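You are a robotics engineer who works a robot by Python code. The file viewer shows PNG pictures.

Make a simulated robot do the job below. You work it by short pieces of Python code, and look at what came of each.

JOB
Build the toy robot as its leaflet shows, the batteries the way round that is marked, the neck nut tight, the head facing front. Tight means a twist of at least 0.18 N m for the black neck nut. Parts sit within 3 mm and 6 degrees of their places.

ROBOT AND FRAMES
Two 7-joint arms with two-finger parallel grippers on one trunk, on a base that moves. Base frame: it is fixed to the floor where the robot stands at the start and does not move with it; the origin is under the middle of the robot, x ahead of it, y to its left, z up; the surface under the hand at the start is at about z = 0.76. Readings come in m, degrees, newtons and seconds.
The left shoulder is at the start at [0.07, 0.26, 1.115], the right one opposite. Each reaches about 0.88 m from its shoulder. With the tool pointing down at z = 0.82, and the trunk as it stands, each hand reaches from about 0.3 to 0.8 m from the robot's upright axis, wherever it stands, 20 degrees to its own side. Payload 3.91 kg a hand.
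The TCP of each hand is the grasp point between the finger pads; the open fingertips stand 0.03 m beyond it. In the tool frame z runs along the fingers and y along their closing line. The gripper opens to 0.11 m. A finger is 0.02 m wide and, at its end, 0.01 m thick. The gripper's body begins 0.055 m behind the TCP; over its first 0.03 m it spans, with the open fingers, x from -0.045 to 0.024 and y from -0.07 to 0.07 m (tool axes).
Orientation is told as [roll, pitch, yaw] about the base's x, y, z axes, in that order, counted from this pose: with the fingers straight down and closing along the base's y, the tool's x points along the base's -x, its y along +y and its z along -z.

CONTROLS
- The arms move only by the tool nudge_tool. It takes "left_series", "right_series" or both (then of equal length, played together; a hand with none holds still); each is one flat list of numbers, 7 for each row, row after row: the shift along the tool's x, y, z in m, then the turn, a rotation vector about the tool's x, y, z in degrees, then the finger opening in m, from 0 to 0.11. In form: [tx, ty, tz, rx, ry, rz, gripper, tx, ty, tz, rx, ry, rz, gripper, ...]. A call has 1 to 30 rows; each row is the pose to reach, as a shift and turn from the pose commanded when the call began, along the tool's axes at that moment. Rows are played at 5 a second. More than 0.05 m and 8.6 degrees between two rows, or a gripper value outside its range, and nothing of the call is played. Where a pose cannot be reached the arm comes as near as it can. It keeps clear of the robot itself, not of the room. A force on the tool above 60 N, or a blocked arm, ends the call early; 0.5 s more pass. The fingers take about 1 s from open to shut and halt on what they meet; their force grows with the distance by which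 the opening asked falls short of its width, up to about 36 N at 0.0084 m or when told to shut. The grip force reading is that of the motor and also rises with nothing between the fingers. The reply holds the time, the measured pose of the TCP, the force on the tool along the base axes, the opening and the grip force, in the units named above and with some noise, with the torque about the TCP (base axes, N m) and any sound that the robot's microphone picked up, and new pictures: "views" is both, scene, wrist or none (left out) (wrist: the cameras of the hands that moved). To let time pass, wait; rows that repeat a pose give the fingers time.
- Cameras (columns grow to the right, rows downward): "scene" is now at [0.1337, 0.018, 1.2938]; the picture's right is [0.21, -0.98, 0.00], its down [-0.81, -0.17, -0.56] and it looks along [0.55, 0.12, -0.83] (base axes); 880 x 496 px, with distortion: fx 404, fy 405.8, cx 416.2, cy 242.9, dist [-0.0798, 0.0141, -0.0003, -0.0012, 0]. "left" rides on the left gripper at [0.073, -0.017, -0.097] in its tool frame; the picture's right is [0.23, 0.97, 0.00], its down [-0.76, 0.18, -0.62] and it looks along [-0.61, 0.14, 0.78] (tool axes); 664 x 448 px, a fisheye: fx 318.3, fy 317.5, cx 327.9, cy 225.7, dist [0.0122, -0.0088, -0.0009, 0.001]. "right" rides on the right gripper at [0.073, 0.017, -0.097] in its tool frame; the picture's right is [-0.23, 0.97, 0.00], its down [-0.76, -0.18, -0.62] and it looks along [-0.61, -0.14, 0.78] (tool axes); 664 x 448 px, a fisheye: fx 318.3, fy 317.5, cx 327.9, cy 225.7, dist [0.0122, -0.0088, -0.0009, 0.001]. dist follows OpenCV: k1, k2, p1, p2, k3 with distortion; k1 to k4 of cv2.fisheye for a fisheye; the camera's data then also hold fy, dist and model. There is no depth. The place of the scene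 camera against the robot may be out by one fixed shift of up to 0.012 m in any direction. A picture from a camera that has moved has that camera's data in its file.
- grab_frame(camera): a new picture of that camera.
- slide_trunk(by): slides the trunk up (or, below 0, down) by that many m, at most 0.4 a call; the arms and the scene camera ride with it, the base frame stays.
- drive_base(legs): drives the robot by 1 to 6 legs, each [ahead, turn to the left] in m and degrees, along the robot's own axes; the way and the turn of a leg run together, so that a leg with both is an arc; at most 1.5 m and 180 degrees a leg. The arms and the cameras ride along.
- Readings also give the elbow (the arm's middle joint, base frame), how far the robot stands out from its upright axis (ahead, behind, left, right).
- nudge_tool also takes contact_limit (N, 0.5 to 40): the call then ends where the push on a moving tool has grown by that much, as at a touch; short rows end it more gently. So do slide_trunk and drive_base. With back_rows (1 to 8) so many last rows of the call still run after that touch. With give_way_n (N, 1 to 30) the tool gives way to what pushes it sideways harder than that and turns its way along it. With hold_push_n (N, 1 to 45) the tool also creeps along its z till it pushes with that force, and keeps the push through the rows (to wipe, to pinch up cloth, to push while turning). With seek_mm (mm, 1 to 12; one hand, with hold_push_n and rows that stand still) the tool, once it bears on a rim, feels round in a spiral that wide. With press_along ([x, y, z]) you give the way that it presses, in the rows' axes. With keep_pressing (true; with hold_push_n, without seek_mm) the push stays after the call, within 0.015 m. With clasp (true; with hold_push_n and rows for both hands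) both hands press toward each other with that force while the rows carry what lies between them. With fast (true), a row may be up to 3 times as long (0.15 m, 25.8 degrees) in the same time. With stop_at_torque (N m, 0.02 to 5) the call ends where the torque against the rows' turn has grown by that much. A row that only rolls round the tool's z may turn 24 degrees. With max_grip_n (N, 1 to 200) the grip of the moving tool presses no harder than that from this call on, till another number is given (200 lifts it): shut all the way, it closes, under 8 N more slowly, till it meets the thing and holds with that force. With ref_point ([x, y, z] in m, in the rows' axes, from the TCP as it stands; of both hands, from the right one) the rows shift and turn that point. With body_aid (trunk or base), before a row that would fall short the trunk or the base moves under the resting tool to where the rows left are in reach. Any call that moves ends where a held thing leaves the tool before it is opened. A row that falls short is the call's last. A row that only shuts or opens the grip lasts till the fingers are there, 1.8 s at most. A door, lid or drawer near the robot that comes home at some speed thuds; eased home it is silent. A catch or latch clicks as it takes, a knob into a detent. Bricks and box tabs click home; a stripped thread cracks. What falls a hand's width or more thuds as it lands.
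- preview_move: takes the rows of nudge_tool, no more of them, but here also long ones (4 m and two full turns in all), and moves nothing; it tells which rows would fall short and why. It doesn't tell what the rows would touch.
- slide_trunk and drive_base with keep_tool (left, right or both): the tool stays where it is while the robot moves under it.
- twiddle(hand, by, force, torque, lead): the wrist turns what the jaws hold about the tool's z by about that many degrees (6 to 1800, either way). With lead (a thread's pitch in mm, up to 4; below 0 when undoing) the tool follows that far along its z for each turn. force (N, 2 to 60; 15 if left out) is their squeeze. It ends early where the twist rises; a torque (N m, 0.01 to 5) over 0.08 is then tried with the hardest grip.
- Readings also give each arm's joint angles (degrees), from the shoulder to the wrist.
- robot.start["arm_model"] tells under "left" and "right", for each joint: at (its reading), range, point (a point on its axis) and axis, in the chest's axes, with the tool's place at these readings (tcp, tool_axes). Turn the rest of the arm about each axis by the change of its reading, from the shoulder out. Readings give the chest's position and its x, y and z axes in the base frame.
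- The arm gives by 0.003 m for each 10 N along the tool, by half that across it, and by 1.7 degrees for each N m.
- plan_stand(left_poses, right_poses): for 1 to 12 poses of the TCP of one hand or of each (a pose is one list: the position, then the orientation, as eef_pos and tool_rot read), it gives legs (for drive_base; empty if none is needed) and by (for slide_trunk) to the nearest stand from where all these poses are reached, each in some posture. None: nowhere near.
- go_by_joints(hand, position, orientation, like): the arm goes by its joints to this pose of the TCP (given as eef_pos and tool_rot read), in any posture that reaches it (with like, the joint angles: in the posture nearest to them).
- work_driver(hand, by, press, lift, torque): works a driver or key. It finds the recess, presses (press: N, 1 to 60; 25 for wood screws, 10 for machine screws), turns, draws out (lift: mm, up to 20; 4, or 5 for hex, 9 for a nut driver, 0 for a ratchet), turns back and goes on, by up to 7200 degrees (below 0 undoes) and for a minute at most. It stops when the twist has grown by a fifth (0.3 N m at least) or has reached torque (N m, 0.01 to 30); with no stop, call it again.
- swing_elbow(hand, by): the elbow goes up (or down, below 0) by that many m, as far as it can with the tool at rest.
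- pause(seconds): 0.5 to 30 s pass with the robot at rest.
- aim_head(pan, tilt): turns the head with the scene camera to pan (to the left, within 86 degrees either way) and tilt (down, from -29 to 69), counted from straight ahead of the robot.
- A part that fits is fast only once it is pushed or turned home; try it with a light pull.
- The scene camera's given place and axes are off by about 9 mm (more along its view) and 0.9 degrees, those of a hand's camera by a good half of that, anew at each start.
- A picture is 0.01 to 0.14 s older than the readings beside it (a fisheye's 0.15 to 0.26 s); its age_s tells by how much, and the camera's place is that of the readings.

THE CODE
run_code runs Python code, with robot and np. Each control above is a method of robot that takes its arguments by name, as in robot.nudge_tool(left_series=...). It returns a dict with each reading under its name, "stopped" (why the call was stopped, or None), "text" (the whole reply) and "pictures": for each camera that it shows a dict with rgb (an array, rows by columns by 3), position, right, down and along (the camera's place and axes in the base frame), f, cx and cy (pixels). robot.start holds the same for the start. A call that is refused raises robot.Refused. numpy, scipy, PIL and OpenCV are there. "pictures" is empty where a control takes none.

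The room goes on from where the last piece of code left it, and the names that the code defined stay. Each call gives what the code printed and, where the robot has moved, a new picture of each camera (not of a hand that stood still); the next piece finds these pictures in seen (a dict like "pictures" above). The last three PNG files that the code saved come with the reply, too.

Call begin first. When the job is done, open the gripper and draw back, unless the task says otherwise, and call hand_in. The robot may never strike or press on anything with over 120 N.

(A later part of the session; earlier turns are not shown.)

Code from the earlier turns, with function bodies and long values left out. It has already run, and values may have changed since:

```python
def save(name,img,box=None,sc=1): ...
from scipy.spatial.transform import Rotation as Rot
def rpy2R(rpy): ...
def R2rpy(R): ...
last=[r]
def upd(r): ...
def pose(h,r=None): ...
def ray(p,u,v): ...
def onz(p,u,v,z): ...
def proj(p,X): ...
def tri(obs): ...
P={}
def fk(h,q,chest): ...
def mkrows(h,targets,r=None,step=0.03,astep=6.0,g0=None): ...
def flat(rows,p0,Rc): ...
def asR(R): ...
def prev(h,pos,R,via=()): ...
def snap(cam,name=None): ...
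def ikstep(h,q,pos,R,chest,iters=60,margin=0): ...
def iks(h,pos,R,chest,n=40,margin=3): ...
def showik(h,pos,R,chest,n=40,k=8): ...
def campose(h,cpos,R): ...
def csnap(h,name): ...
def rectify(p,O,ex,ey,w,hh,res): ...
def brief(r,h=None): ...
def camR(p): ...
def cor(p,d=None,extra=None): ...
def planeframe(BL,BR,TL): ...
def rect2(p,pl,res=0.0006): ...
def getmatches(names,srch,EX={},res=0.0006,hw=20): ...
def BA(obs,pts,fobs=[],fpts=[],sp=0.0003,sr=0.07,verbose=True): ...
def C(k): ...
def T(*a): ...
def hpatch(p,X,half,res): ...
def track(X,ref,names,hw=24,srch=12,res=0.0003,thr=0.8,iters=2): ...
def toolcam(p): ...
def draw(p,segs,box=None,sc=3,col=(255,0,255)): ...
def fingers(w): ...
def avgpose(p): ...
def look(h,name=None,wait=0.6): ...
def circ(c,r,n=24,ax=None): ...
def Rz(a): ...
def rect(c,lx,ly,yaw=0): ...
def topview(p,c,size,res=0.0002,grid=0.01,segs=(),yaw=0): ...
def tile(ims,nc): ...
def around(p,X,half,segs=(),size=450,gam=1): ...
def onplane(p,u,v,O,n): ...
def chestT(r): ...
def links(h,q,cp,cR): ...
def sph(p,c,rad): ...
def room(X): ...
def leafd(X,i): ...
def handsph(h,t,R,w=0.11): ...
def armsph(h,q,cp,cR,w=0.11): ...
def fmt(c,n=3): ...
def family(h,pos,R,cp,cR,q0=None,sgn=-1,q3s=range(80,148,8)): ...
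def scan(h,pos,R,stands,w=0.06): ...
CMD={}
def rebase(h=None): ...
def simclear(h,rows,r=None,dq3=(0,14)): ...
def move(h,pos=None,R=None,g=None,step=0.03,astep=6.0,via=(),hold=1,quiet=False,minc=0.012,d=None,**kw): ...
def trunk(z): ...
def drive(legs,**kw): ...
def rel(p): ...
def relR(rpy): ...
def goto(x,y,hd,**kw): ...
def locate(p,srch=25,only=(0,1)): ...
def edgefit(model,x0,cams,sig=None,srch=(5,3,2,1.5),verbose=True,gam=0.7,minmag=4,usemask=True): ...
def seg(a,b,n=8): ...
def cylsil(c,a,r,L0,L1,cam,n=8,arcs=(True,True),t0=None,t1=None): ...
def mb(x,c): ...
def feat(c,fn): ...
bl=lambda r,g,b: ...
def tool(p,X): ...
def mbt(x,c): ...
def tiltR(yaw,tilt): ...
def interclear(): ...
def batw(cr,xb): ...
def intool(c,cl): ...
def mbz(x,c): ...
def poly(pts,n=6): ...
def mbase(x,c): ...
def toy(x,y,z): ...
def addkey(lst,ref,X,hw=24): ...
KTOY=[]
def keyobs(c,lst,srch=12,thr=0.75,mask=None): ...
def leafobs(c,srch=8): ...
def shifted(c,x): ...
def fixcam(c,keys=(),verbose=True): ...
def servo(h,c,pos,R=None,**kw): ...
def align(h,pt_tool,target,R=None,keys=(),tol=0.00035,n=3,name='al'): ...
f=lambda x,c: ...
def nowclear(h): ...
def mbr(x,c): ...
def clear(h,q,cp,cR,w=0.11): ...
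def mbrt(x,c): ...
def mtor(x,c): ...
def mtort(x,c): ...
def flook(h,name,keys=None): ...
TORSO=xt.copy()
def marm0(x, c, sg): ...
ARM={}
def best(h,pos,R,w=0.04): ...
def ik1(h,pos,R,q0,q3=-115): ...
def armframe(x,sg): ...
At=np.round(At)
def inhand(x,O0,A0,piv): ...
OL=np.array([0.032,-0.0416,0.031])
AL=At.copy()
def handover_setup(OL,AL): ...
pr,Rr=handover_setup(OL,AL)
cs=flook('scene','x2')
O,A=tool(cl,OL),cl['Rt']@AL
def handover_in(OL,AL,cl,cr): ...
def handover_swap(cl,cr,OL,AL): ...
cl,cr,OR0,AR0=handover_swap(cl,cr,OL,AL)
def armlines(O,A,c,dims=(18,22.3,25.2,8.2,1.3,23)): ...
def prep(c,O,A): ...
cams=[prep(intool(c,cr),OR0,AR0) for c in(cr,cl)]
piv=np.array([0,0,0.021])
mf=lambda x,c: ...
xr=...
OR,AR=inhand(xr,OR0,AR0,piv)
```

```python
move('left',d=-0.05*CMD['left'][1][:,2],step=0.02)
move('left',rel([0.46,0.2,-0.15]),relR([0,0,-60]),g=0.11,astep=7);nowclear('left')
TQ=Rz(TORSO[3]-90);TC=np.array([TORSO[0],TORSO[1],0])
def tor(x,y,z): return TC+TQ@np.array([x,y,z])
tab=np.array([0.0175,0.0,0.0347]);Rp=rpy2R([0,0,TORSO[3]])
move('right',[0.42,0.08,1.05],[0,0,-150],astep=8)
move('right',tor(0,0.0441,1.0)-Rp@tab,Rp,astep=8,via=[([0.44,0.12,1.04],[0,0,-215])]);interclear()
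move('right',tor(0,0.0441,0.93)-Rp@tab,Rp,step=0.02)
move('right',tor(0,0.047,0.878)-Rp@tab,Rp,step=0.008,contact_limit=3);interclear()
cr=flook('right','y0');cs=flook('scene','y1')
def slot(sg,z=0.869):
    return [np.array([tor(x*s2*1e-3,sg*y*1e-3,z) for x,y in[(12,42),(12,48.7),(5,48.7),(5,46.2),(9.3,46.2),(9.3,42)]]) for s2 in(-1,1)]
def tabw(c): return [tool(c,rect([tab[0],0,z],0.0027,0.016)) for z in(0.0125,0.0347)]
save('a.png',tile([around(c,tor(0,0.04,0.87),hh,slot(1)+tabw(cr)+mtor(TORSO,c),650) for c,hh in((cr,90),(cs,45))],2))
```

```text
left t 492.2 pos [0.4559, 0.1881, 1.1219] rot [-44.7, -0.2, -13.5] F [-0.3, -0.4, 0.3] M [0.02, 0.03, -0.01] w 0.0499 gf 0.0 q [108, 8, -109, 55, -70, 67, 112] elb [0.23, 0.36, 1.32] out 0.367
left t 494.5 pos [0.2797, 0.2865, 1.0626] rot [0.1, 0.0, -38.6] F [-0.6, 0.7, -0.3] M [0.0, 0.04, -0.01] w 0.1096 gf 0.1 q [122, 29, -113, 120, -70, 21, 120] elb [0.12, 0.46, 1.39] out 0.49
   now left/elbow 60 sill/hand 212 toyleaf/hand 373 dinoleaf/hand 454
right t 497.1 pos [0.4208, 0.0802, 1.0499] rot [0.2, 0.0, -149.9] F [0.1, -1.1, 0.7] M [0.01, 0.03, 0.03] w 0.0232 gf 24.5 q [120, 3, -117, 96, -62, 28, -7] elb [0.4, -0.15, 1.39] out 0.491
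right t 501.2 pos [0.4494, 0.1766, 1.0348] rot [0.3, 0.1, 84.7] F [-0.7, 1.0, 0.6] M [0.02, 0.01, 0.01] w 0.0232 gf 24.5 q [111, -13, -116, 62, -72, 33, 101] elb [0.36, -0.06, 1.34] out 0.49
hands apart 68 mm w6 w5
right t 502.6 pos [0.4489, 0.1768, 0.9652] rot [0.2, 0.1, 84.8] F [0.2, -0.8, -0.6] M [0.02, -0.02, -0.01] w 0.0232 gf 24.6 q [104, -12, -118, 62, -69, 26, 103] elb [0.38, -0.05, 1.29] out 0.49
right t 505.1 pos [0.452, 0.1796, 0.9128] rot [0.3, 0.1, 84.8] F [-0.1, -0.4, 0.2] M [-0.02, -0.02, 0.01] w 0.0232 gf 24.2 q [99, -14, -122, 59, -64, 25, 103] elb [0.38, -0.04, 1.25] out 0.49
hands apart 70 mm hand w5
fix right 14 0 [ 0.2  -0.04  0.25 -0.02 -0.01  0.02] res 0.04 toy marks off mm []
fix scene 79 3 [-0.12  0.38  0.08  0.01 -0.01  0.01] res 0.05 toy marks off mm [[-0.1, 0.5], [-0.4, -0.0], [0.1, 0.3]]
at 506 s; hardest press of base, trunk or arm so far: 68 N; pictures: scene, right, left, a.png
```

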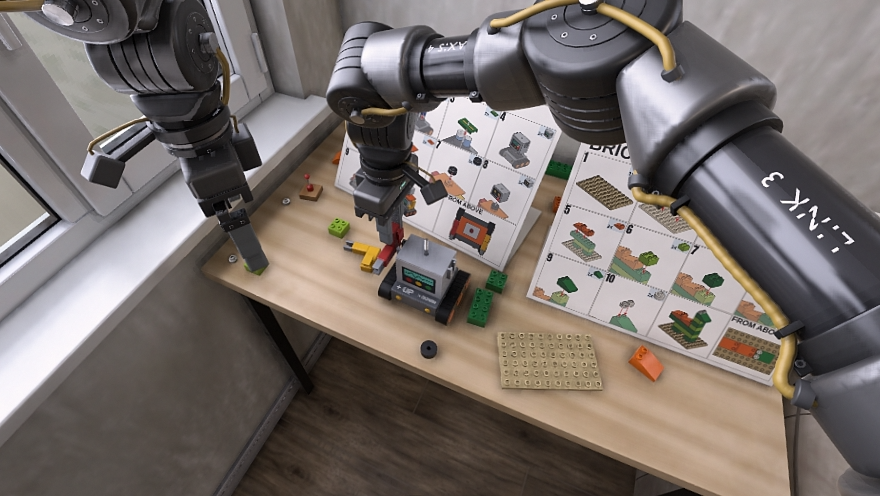

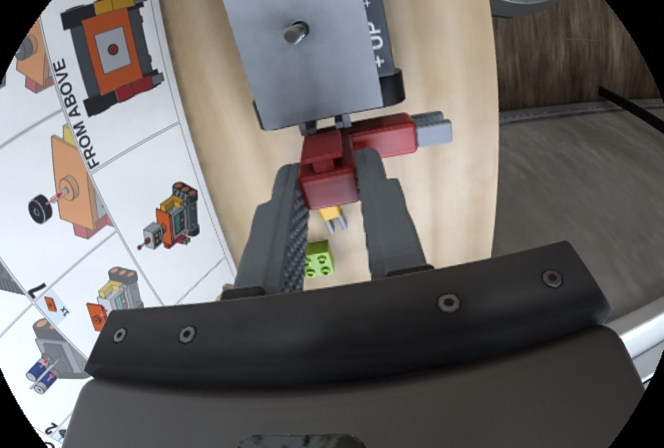

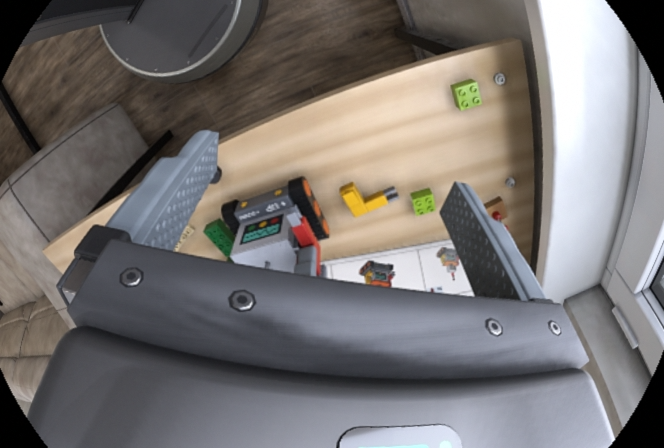

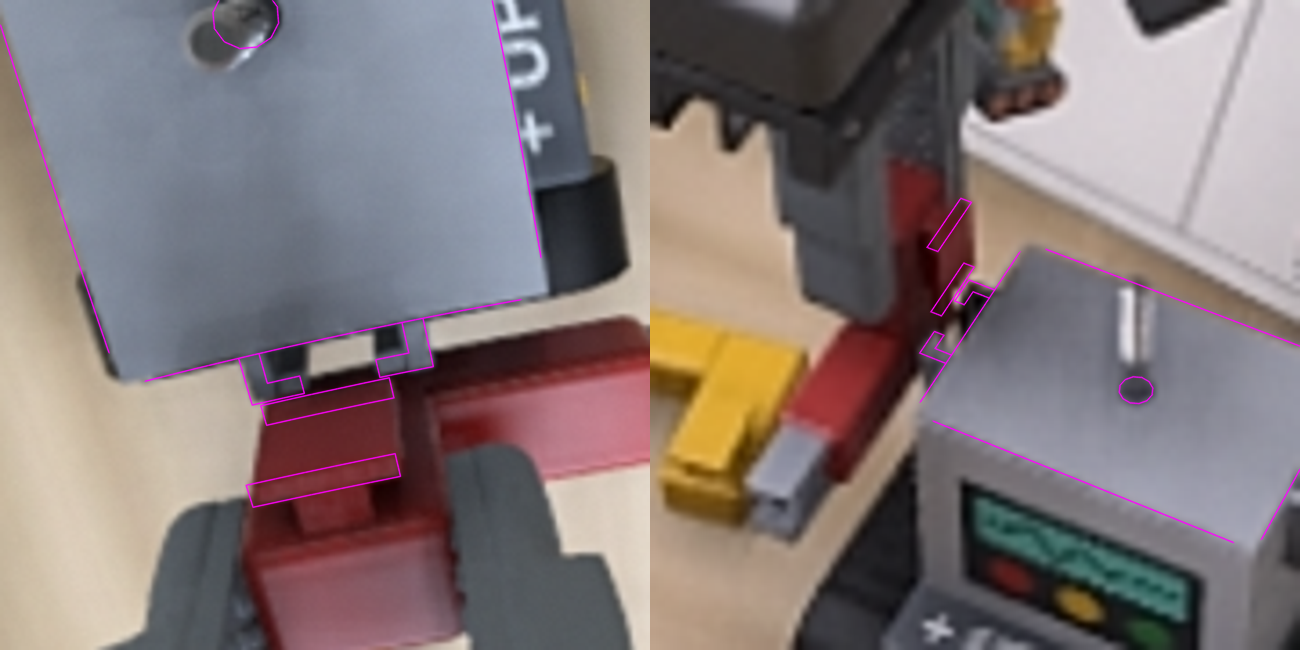

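```python
def align(h,pt_tool,target,R=None,keys=(),tol=0.0004,n=4,name='al',rtol=0.45):
    for i in range(n+1):
        c=fixcam(cor(look(h,name)),keys,verbose=False);e=np.array(target)-tool(c,pt_tool)
        dr=np.zeros(3) if R is None else Rot.from_matrix(asR(R)@c['Rt'].T).as_rotvec(degrees=True)
        print('err mm',(e*1000).round(2),'deg',dr.round(2))
        if (np.linalg.norm(e[:2])<tol and abs(e[2])<0.0012 and np.abs(dr).max()<rtol) or i==n: return c
        Rn=Rot.from_rotvec(0.6*dr*(np.abs(dr)>rtol*0.8),degrees=True).as_matrix()@c['Rt']
        gain=np.where(np.abs(e)>0.002,1,0.7)
        servo(h,c,tool(c,pt_tool)+gain*e-Rn@pt_tool,Rn,quiet=True,hold=2,step=0.004)
cr=align('right',tab,tor(0,0.0441,0.873),Rp,KTOY)
r=move('right',d=[0,0,-0.009],step=0.0012,contact_limit=2.5)
cr=flook('right','y2');print('tab',(tool(cr,tab)-TC)@TQ,last[0]['right_ft_force'])
save('a.png',around(cr,tor(0,0.045,0.87),70,[],800,gam=0.7))
```

```text
err mm [-1.82 -2.73 -5.06] deg [ 0.11 -0.19 -0.23]
err mm [ 0.27 -0.14  0.13] deg [ 0.11 -0.19 -0.25]
right t 510.5 pos [0.4494, 0.1774, 0.8977] rot [0.2, 0.1, 84.8] F [0.6, -0.7, -0.1] M [0.02, -0.04, 0.01] w 0.0232 gf 24.5 q [97, -14, -122, 59, -63, 23, 103] elb [0.38, -0.04, 1.24] out 0.49
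fix right 12 0 [ 0.6  -0.11  0.51 -0.02 -0.02  0.02] res 0.04 toy marks off mm []
tab [-0.0001  0.0441  0.864 ] [-0.5, 0.0, 0.4]
at 511 s; hardest press of base, trunk or arm so far: 68 N; pictures: scene, right, a.png
```

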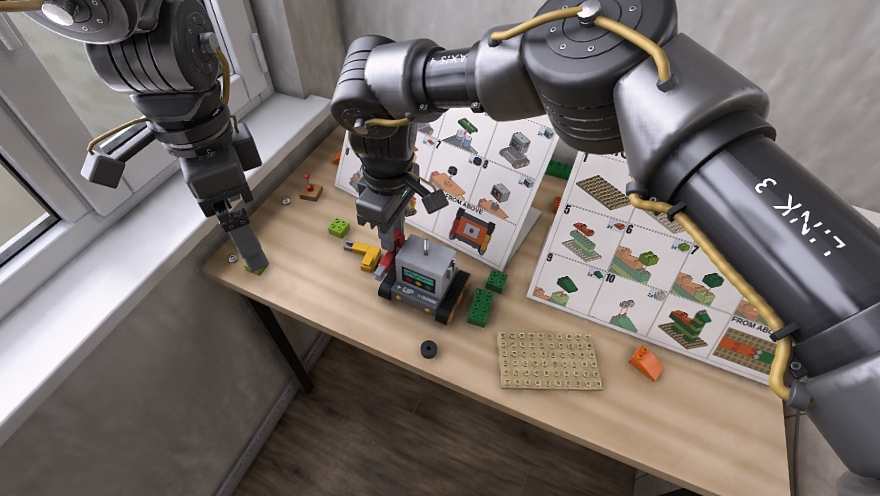

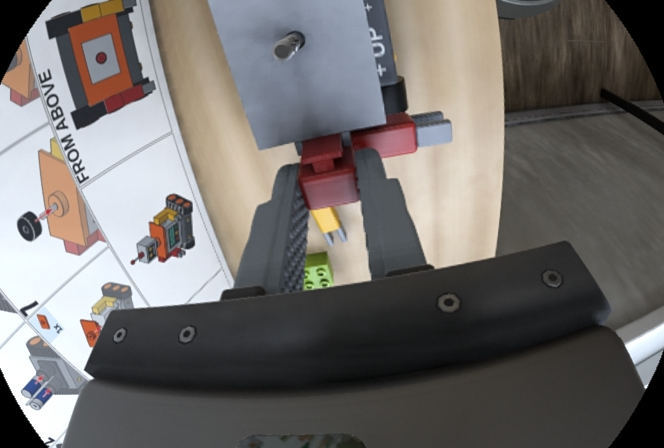

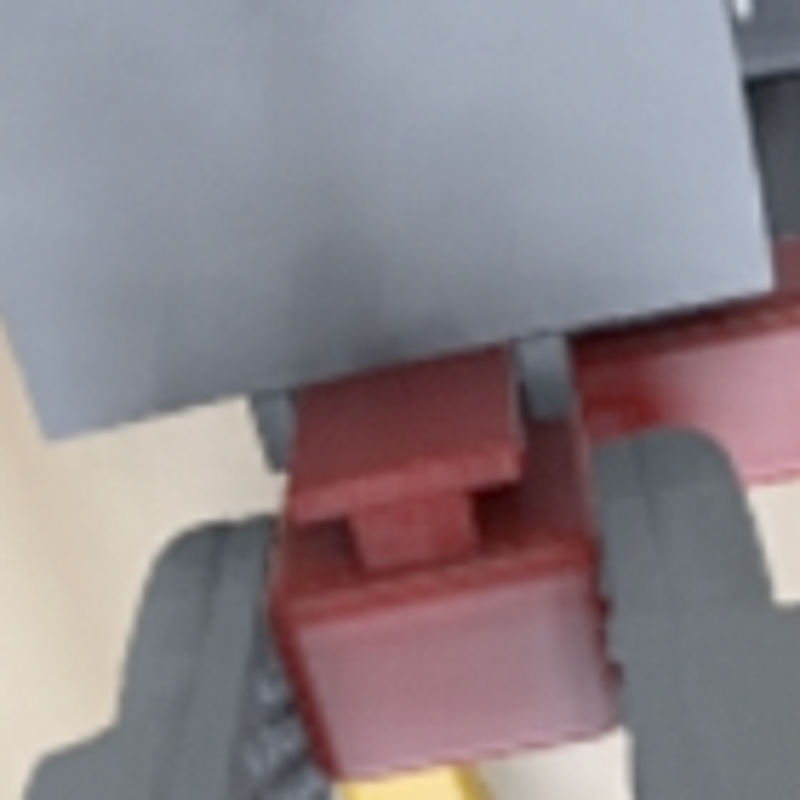

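```python
r=move('right',d=[0,0,-0.021],step=0.0015,contact_limit=4)
cr=flook('right','y3');print('tab',(tool(cr,tab)-TC)@TQ,last[0]['right_ft_force'])
save('a.png',around(cr,tor(0,0.045,0.87),70,[],800,gam=0.7))
```

```text
right t 514.6 pos [0.4497, 0.1779, 0.8809] rot [0.2, 0.1, 84.8] F [-0.5, 0.2, 0.5] M [0.01, -0.01, -0.01] w 0.0232 gf 24.5 q [95, -14, -123, 58, -63, 22, 103] elb [0.38, -0.04, 1.23] out 0.49
STOPPED stopped in row 15 (right hand): the force on the tool changed by as much as was asked; the commanded pose now lies on the row's line, as far along as the tool got
  >> stopped in row 15 (right hand): the force on the tool changed by as much as was asked; the commanded pose now lies on the row's line, as far along as the tool got
fix right 9 0 [ 0.07 -0.2   0.29 -0.01 -0.01  0.01] res 0.03 toy marks off mm []
tab [-0.0003  0.0441  0.8468] [0.4, 0.6, 1.7]
at 515 s; hardest press of base, trunk or arm so far: 68 N; pictures: scene, right, a.png
```

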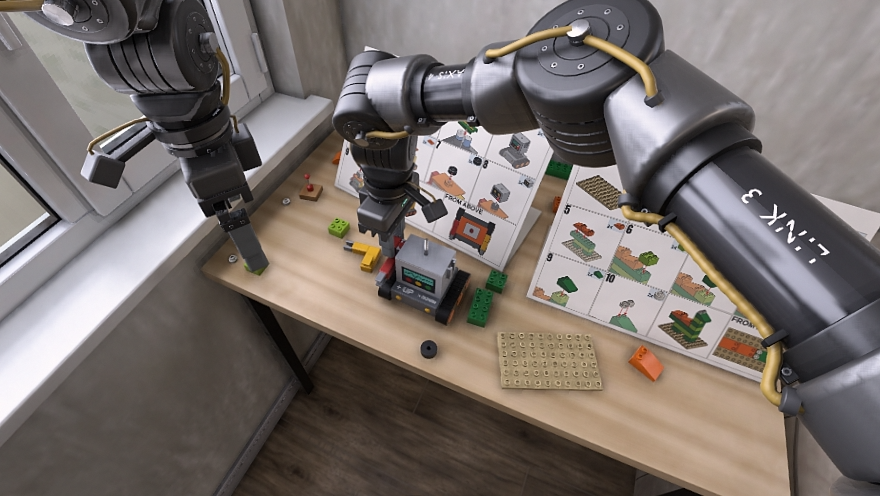

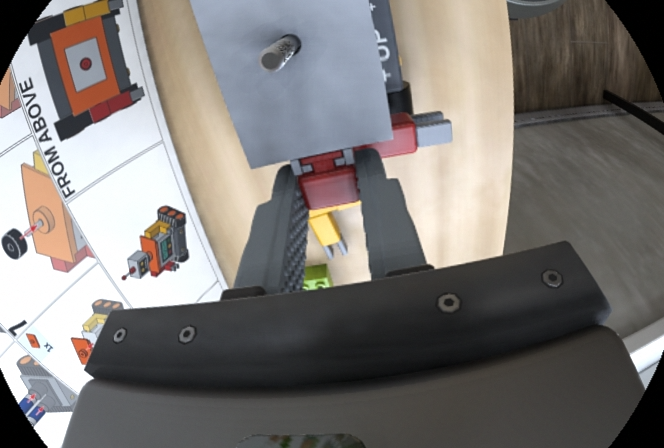

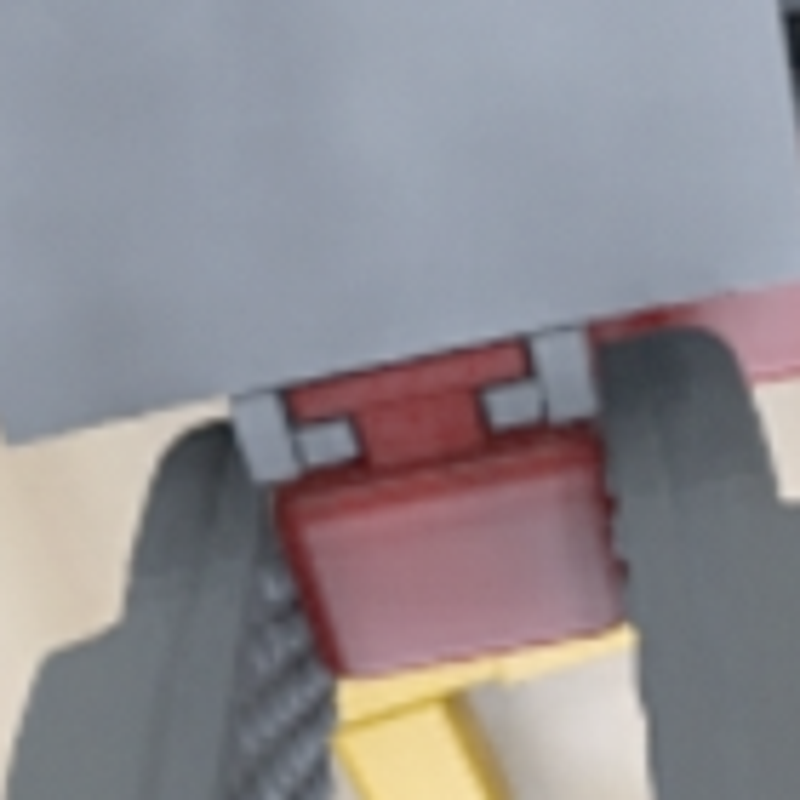

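```python
move('right',g=0.036,hold=3)
move('right',d=[0,0,0.04],step=0.01)
cr=flook('right','y4');save('b.png',around(cr,tor(0,0.045,0.86),80,[],600,gam=0.7))
move('right',d=[0,0,0.08],step=0.02)
move('right',rel([0.46,-0.16,-0.15]),relR([0,0,-150]),astep=8,via=[([0.44,0.08,1.04],[0,0,-215])])
sg=1;O,A=armframe(ARM['yel'],sg);gp=O+A@[0.0415,0.033,0];Rg=rpy2R([0,0,ARM['yel'][2]-90])
move('left',[gp[0],gp[1],0.95],Rg,g=0.032);nowclear('left')
move('left',[gp[0],gp[1],0.82],Rg,step=0.02,hold=2);nowclear('left')
c=flook('left','w0')
save('a.png',around(c,O+A@[0.025,0.015,0.01],110,armlines(O,A,c)+[tool(c,f) for f in fingers(0.034)],800))
```

```text
right t 516.3 pos [0.4497, 0.1781, 0.8806] rot [0.2, 0.1, 84.8] F [-0.8, 0.3, -0.1] M [0.04, 0.0, 0.0] w 0.0358 gf 0.0 q [95, -14, -123, 58, -63, 22, 102] elb [0.38, -0.04, 1.23] out 0.49
right t 517.7 pos [0.4501, 0.1769, 0.9217] rot [0.2, 0.1, 84.8] F [1.3, 0.2, 0.2] M [0.01, -0.02, -0.02] w 0.0358 gf 0.0 q [100, -13, -120, 60, -66, 24, 103] elb [0.38, -0.05, 1.26] out 0.49
fix right 16 0 [ 0.07  0.14  0.54 -0.03 -0.01  0.05] res 0.04 toy marks off mm []
right t 519.7 pos [0.4514, 0.1787, 1.0025] rot [0.3, 0.1, 84.8] F [-0.1, 0.1, 0.1] M [-0.03, 0.0, -0.04] w 0.0358 gf 0.1 q [107, -13, -116, 61, -72, 30, 101] elb [0.37, -0.05, 1.31] out 0.49
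right t 523.9 pos [0.4139, -0.0459, 1.0625] rot [0.2, 0.1, -128.7] F [-0.8, -1.0, -0.1] M [-0.01, 0.0, 0.04] w 0.0358 gf 0.1 q [130, 18, -127, 118, -53, 24, -25] elb [0.39, -0.26, 1.44] out 0.49
left t 526.4 pos [0.481, 0.2695, 0.9482] rot [0.0, 0.0, -87.0] F [-0.2, 0.2, 0.6] M [-0.02, 0.02, 0.0] w 0.0432 gf 0.0 q [105, 1, -129, 64, -60, 29, 47] elb [0.25, 0.33, 1.29] out 0.331
   now toyleaf/hand 144 left/elbow 187 sill/cam 193 dinoleaf/hand 300
left t 528.6 pos [0.4808, 0.2671, 0.8184] rot [0.0, 0.1, -86.8] F [-0.1, 0.4, 0.3] M [-0.01, 0.01, 0.03] w 0.0318 gf 0.1 q [89, -1, -128, 52, -58, 22, 42] elb [0.26, 0.31, 1.18] out 0.328
   now toyleaf/hand 83 sill/cam 122 left/elbow 201 dinoleaf/hand 282
fix left 2 0 [-0.2   0.09 -0.39  0.    0.01  0.  ] res 0.08 toy marks off mm []
at 529 s; hardest press of base, trunk or arm so far: 68 N; pictures: scene, right, left, b.png, a.png
```

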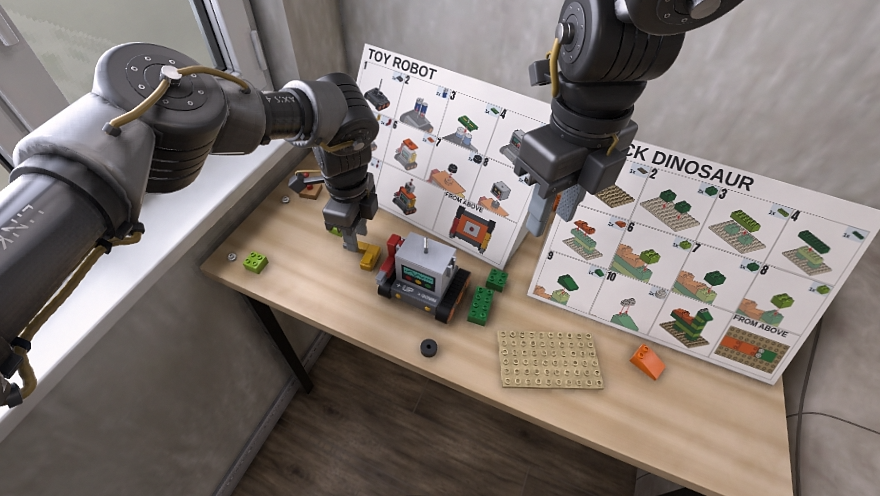

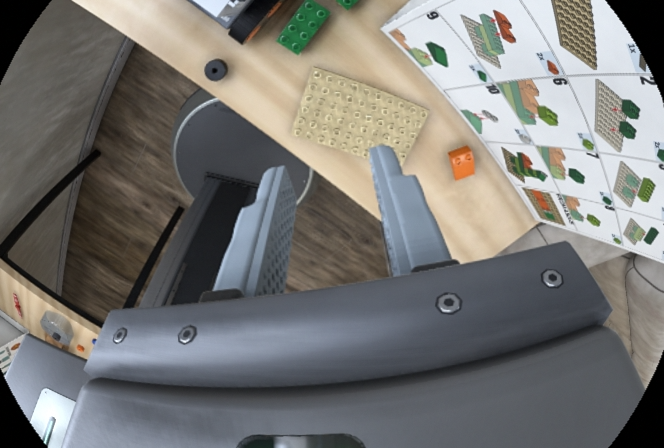

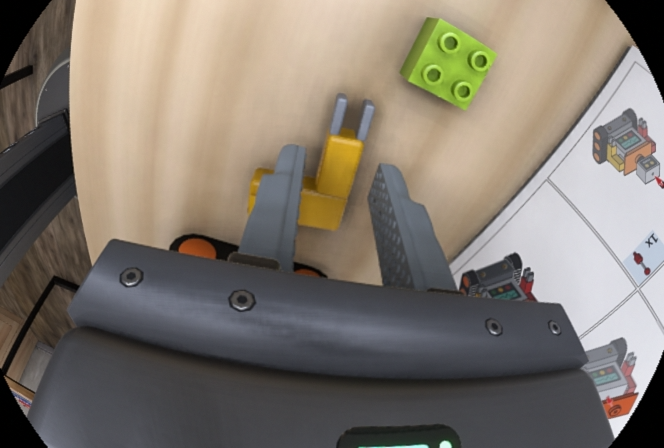

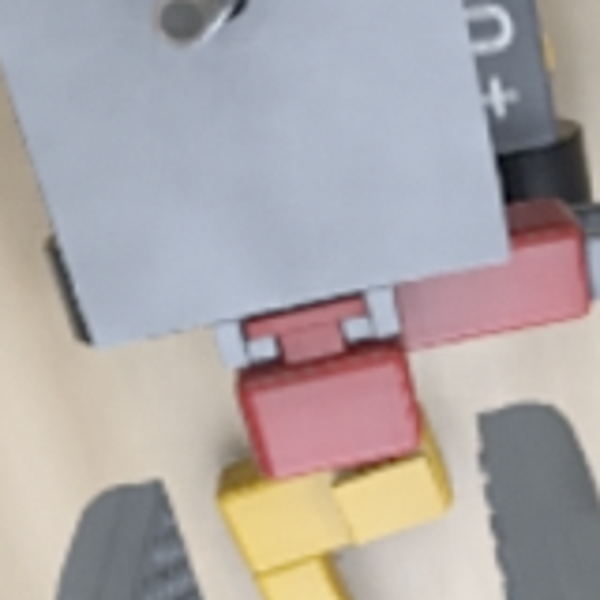

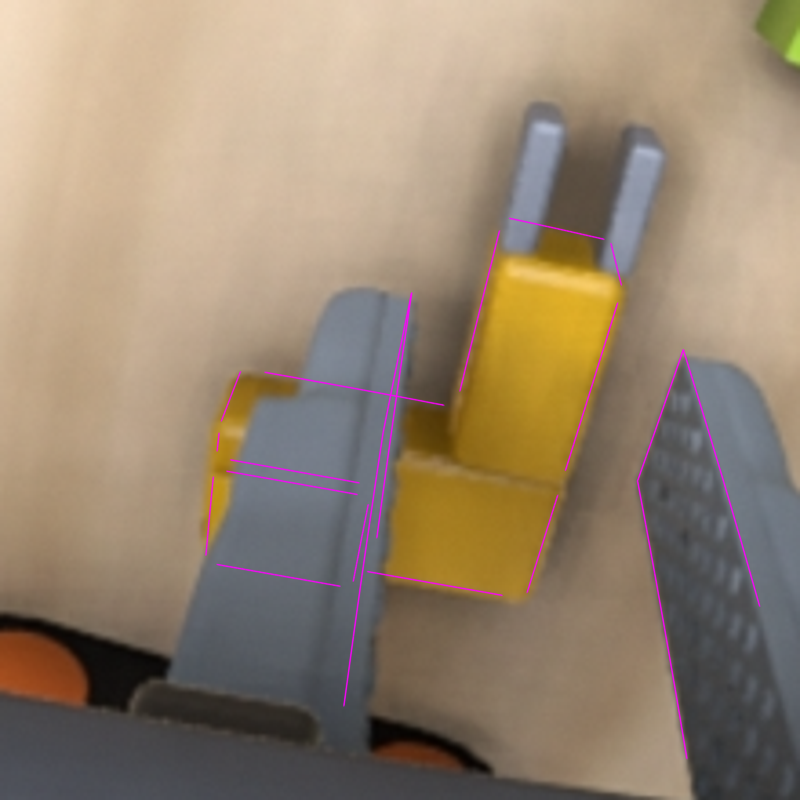

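```python
r=servo('left',c,[gp[0],gp[1],0.7925],step=0.005,contact_limit=3,g=0.028)
move('left',g=0.0,hold=4,max_grip_n=22)
assert 0.014<last[0]['left_grip_width']<0.02
c0=flook('left','w1')
Ot=(O-c0['pt'])@c0['Rt'];At=c0['Rt'].T@A;print(Ot,At)
move('left',d=[0,0,0.04],step=0.01)
AL=np.round(At);OL=np.array([Ot[0],-0.0414,Ot[2]])
pr,Rr=handover_setup(OL,AL)
move('right',pr-Rr[:,2]*0.13+[0,0,0.01],Rr,g=0.036,astep=7);interclear()
move('right',pr-Rr[:,2]*0.035,Rr,step=0.02,hold=2);interclear()
cl=flook('left','x0');cr=flook('right','x1')
O,A=tool(cl,OL),cl['Rt']@AL
save('a.png',tile([around(c,O+A@[0.015,0.01,0.01],hh,armlines(O,A,c)+[tool(cr,f) for f in fingers(0.038)],650) for c,hh in((cl,110),(cr,80))],2))
```

```text
left t 530.7 pos [0.4808, 0.2698, 0.7924] rot [0.0, 0.1, -86.8] F [0.3, 1.4, -0.6] M [-0.01, 0.0, 0.03] w 0.0278 gf 0.2 q [86, -2, -127, 46, -58, 21, 38] elb [0.26, 0.3, 1.16] out 0.326
left t 532.5 pos [0.4809, 0.2694, 0.7929] rot [0.0, 0.1, -86.9] F [0.0, -0.3, 0.3] M [0.01, 0.0, 0.0] w 0.0175 gf 19.7 q [86, -2, -127, 46, -58, 21, 38] elb [0.26, 0.3, 1.16] out 0.326
no features
[-0.0339 -0.0412  0.0329] [[-0.0008  1.      0.0022]
 [ 1.      0.0008 -0.0004]
 [-0.0004  0.0022 -1.    ]]
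left t 534.4 pos [0.4808, 0.2706, 0.8341] rot [0.0, 0.1, -86.9] F [-0.6, 0.8, 0.2] M [0.02, -0.04, 0.0] w 0.0175 gf 19.9 q [90, 0, -124, 52, -62, 20, 40] elb [0.26, 0.32, 1.19] out 0.329
left t 536.4 pos [0.4819, 0.2689, 0.9919] rot [0.0, 0.1, -86.9] F [0.0, 1.3, 0.0] M [-0.01, 0.01, -0.01] w 0.0175 gf 20.1 q [106, 2, -118, 60, -74, 27, 39] elb [0.24, 0.33, 1.29] out 0.331
left t 539.6 pos [0.4415, 0.1353, 1.0597] rot [-45.1, 0.0, -13.5] F [0.2, 0.1, -0.4] M [0.03, 0.01, 0.02] w 0.0175 gf 19.9 q [98, 10, -94, 65, -70, 49, 121] elb [0.23, 0.38, 1.26] out 0.37
right t 542.4 pos [0.4403, -0.0186, 1.1765] rot [-0.2, 44.8, -103.9] F [-0.1, 0.3, 0.0] M [0.01, 0.01, -0.01] w 0.0358 gf 0.1 q [135, 45, -118, 128, -36, 4, -54] elb [0.38, -0.44, 1.4] out 0.37
hands apart 117 mm hand hand
right t 544.9 pos [0.4575, 0.0486, 1.1025] rot [-0.2, 44.8, -103.9] F [0.3, -0.5, 0.1] M [0.01, 0.04, -0.02] w 0.0358 gf 0.1 q [122, 34, -120, 122, -29, -7, -57] elb [0.42, -0.36, 1.37] out 0.37
hands apart 29 mm hand hand
fix left 2 3 [ 0.7   0.48 -0.75  0.02 -0.02 -0.01] res 0.05 toy marks off mm [[-0.0, -0.0], [-0.1, 0.0], [0.0, -0.3]]
fix right 24 0 [ 1.04 -0.09 -0.1  -0.01 -0.04 -0.04] res 0.06 toy marks off mm []
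at 546 s; hardest press of base, trunk or arm so far: 68 N; pictures: scene, right, left, a.png
```

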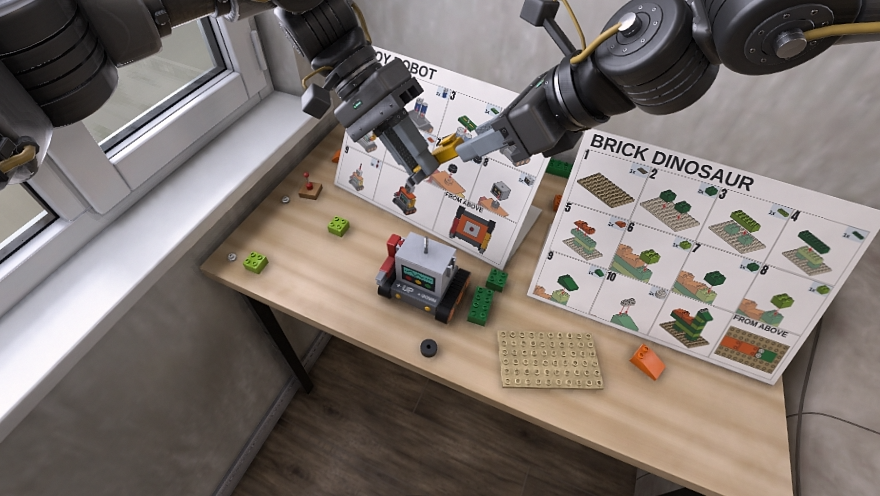

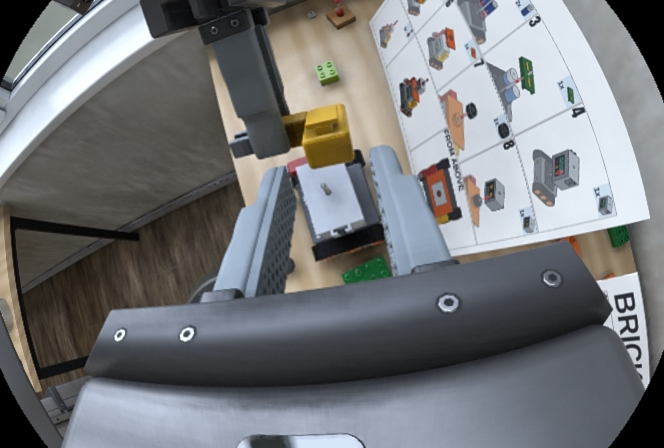

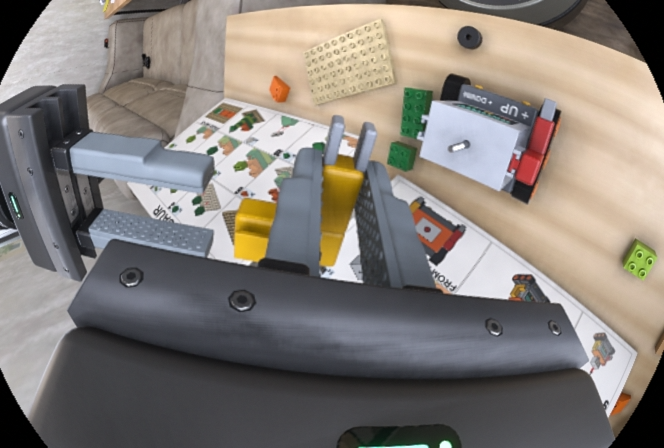

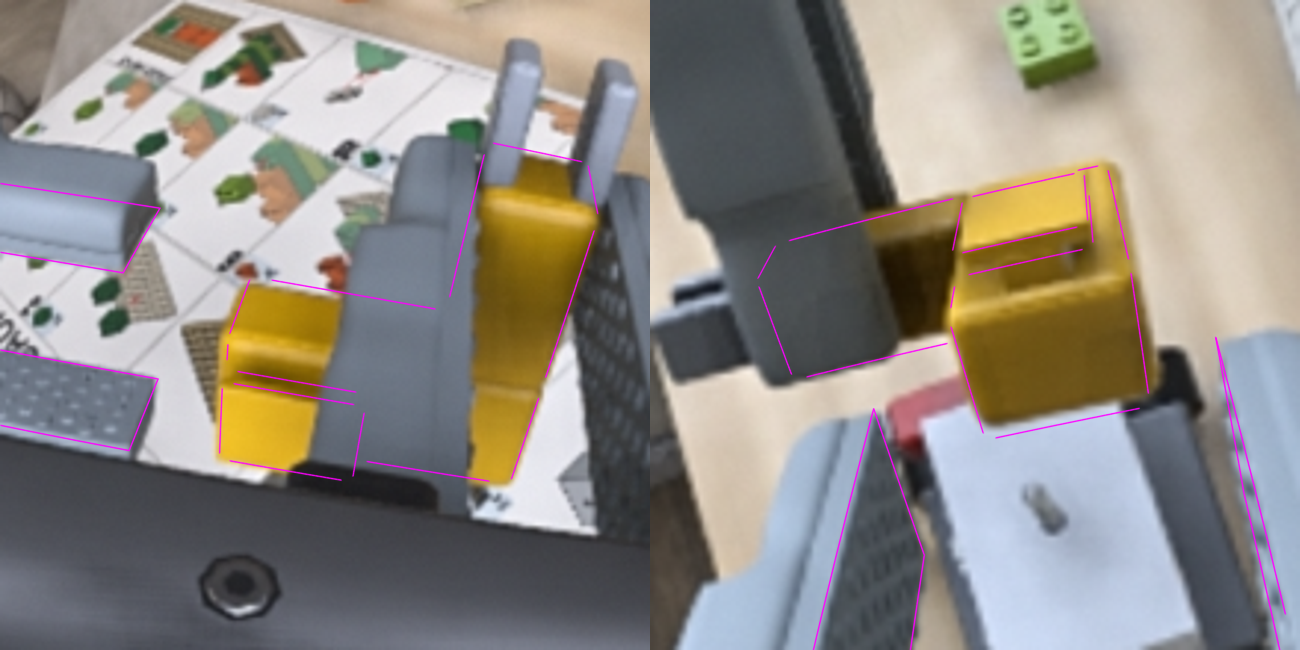

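```python
DIM=(18,22.2,24.9,7.8,0,22)
def prep2(c,O,A,occ):
    c=dict(c);c['e0']=(c['position']-O)@A*1e3;c['occ']=occ;return c
occL=[(np.array([15,23,2.]),np.array([33,45,90.])),(np.array([50,23,2.]),np.array([66,45,90.]))]
cams=[prep2(intool(c,cl),OL,AL,occL) for c in(cl,cr)]
mf=lambda x,c:armlines(OL+x[:3]*1e-3,AL,c,DIM)
x=edgefit(mf,[0,0,0],cams,sig=[2,1,2],usemask=False,srch=(3,2,1.5,1),minmag=3)
save('b.png',tile([around(c,OL+AL@[0.015,0.01,0.01],hh,mf(x,c),500) for c,hh in zip(cams,(110,70))],2))
OL=OL+x*1e-3
cl,cr=handover_in(OL,AL,cl,cr)
```

```text
fit [-0.4243 -0.064  -1.2084] n 111 med px 0.61
right t 547.9 pos [0.4632, 0.0719, 1.0781] rot [0.0, 45.3, -103.8] F [0.5, 0.1, 0.0] M [0.01, 0.02, 0.0] w 0.0358 gf 0.1 q [118, 31, -119, 118, -27, -10, -59] elb [0.43, -0.33, 1.35] out 0.37
fix left 2 3 [ 0.65  0.43 -0.64  0.02 -0.02 -0.01] res 0.04 toy marks off mm [[-0.0, 0.0], [-0.1, 0.0], [0.1, -0.3]]
fix right 32 0 [ 0.4   0.53 -0.29 -0.03 -0.02 -0.  ] res 0.05 toy marks off mm []
part in right frame [-0.0056 -0.0001  0.0123] 
 [[-0.0081 -0.0008  1.    ]
 [-0.0028 -1.     -0.0008]
 [ 1.     -0.0028  0.0081]]
at 549 s; hardest press of base, trunk or arm so far: 68 N; pictures: scene, right, b.png, a.png
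```

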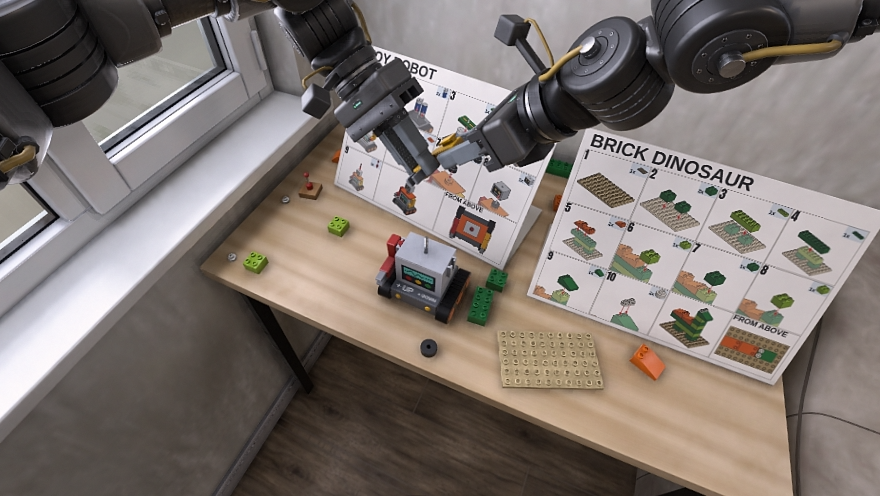

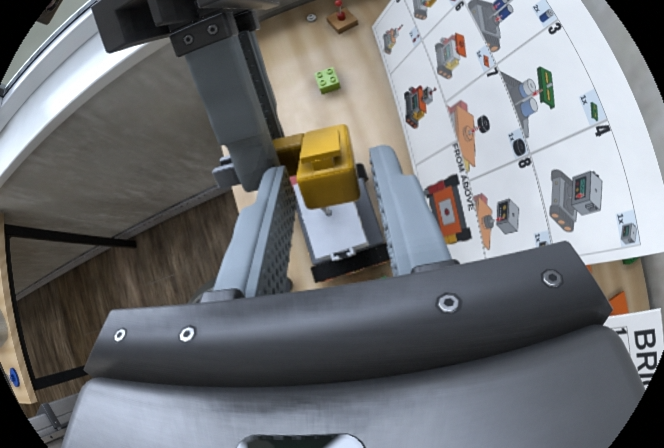

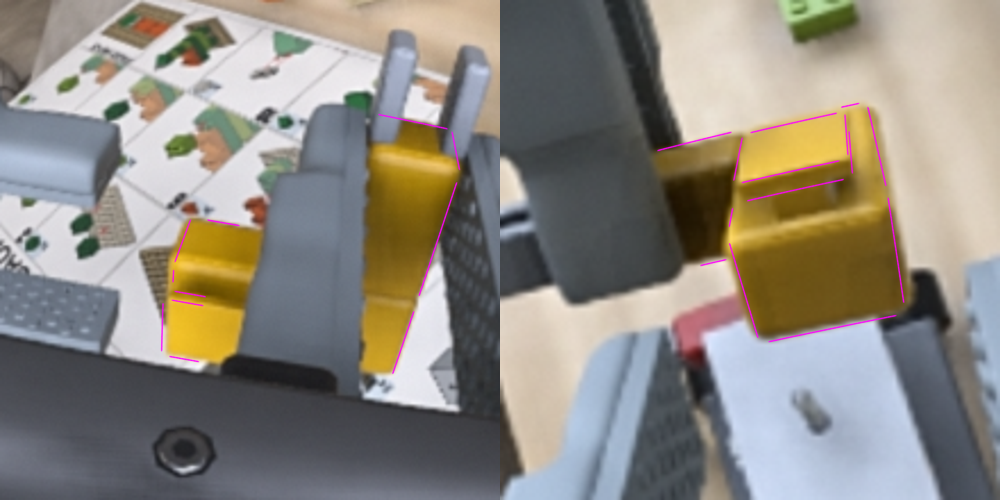

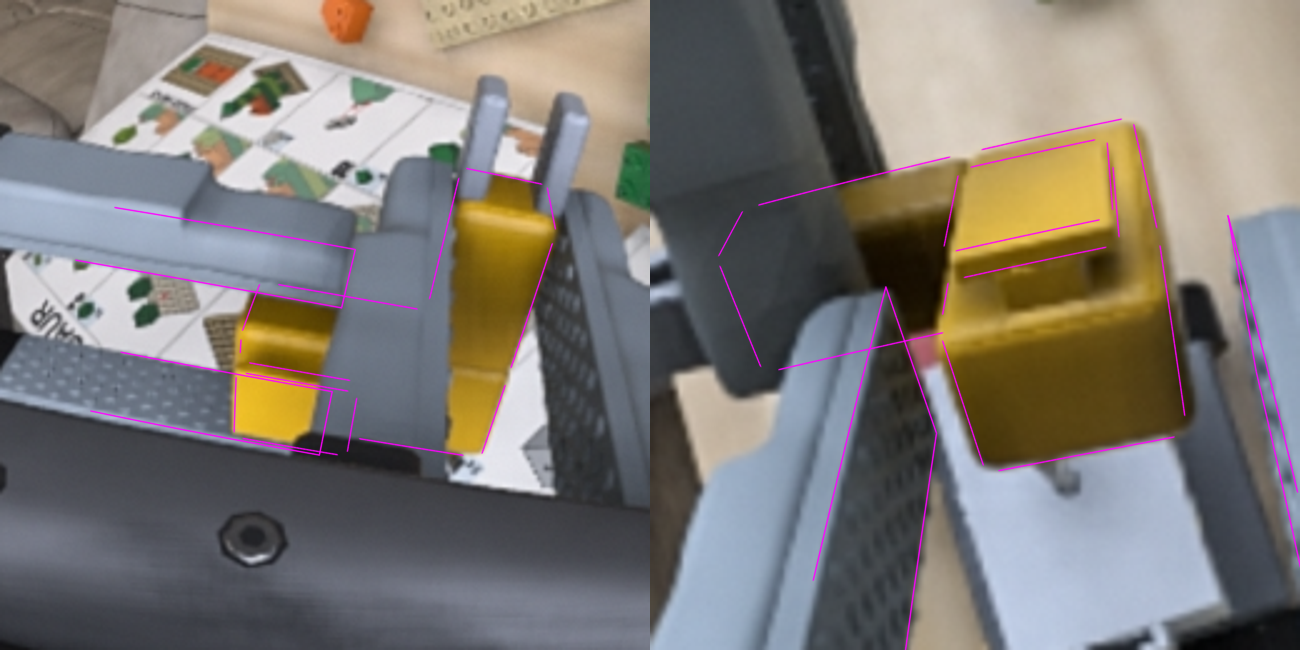

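```python
red_view=toolcam(P['x4'])
cl,cr,OR0,AR0=handover_swap(cl,cr,OL,AL)
cams=[prep(intool(c,cr),OR0,AR0) for c in(cr,cl)];piv=np.array([0,0,0.021])
mf=lambda x,c:armlines(*inhand(x,OR0,AR0,piv),c,DIM)
xr=edgefit(mf,[0,0,0,0,0,0],cams,sig=[2,0.2,2,0.05,0.3,0.05],usemask=False,srch=(2.5,1.5,1),minmag=3)
OR,AR=inhand(xr,OR0,AR0,piv);print(OR,AR,OR+AR@[0.022,0,0.02355])
tb=[rect([0.0175,0,z],0.0027,0.016) for z in(0.0125,0.0347)]
save('a.png',tile([around(c,np.array([0.01,0,0.025]),hh,sg_,650) for c,hh,sg_ in((cams[0],55,tb),(red_view,55,tb),(cams[0],55,mf(xr,cams[0])),(cams[1],80,mf(xr,cams[1])))],2))
```

```text
right t 551.4 pos [0.4633, 0.0718, 1.0783] rot [-0.3, 45.5, -103.8] F [-2.4, 0.1, -0.4] M [0.0, 0.0, 0.03] w 0.0228 gf 24.6 q [118, 31, -119, 118, -27, -9, -59] elb [0.44, -0.33, 1.35] out 0.37
left t 552.8 pos [0.444, 0.136, 1.0584] rot [-45.0, 0.1, -13.5] F [-0.6, -0.5, -0.3] M [-0.04, -0.01, 0.02] w 0.0234 gf 0.1 q [98, 10, -94, 65, -70, 49, 120] elb [0.23, 0.38, 1.26] out 0.369
left t 554.4 pos [0.4483, 0.1551, 1.0785] rot [-45.0, 0.1, -13.5] F [1.1, -0.5, 0.2] M [-0.01, 0.0, -0.02] w 0.0234 gf 0.0 q [101, 10, -98, 61, -71, 55, 117] elb [0.23, 0.37, 1.28] out 0.37
fix left 10 3 [ 0.32  0.09 -0.53  0.    0.02  0.12] res 0.07 toy marks off mm [[0.1, 0.2], [-0.1, -0.0], [0.1, -0.1]]
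fix right 33 0 [ 0.68  0.86  0.45 -0.01 -0.04 -0.01] res 0.04 toy marks off mm []
fit [-0.3467  0.1722  0.3713 -0.0029 -1.2427  0.0013] n 134 med px 0.37
[-0.0057  0.0002  0.0125] [[-0.0217  0.      0.9998]
 [ 0.     -1.      0.    ]
 [ 0.9998  0.0001  0.0217]] [0.0173 0.0002 0.035 ]
at 557 s; hardest press of base, trunk or arm so far: 68 N; pictures: scene, right, left, a.png
```

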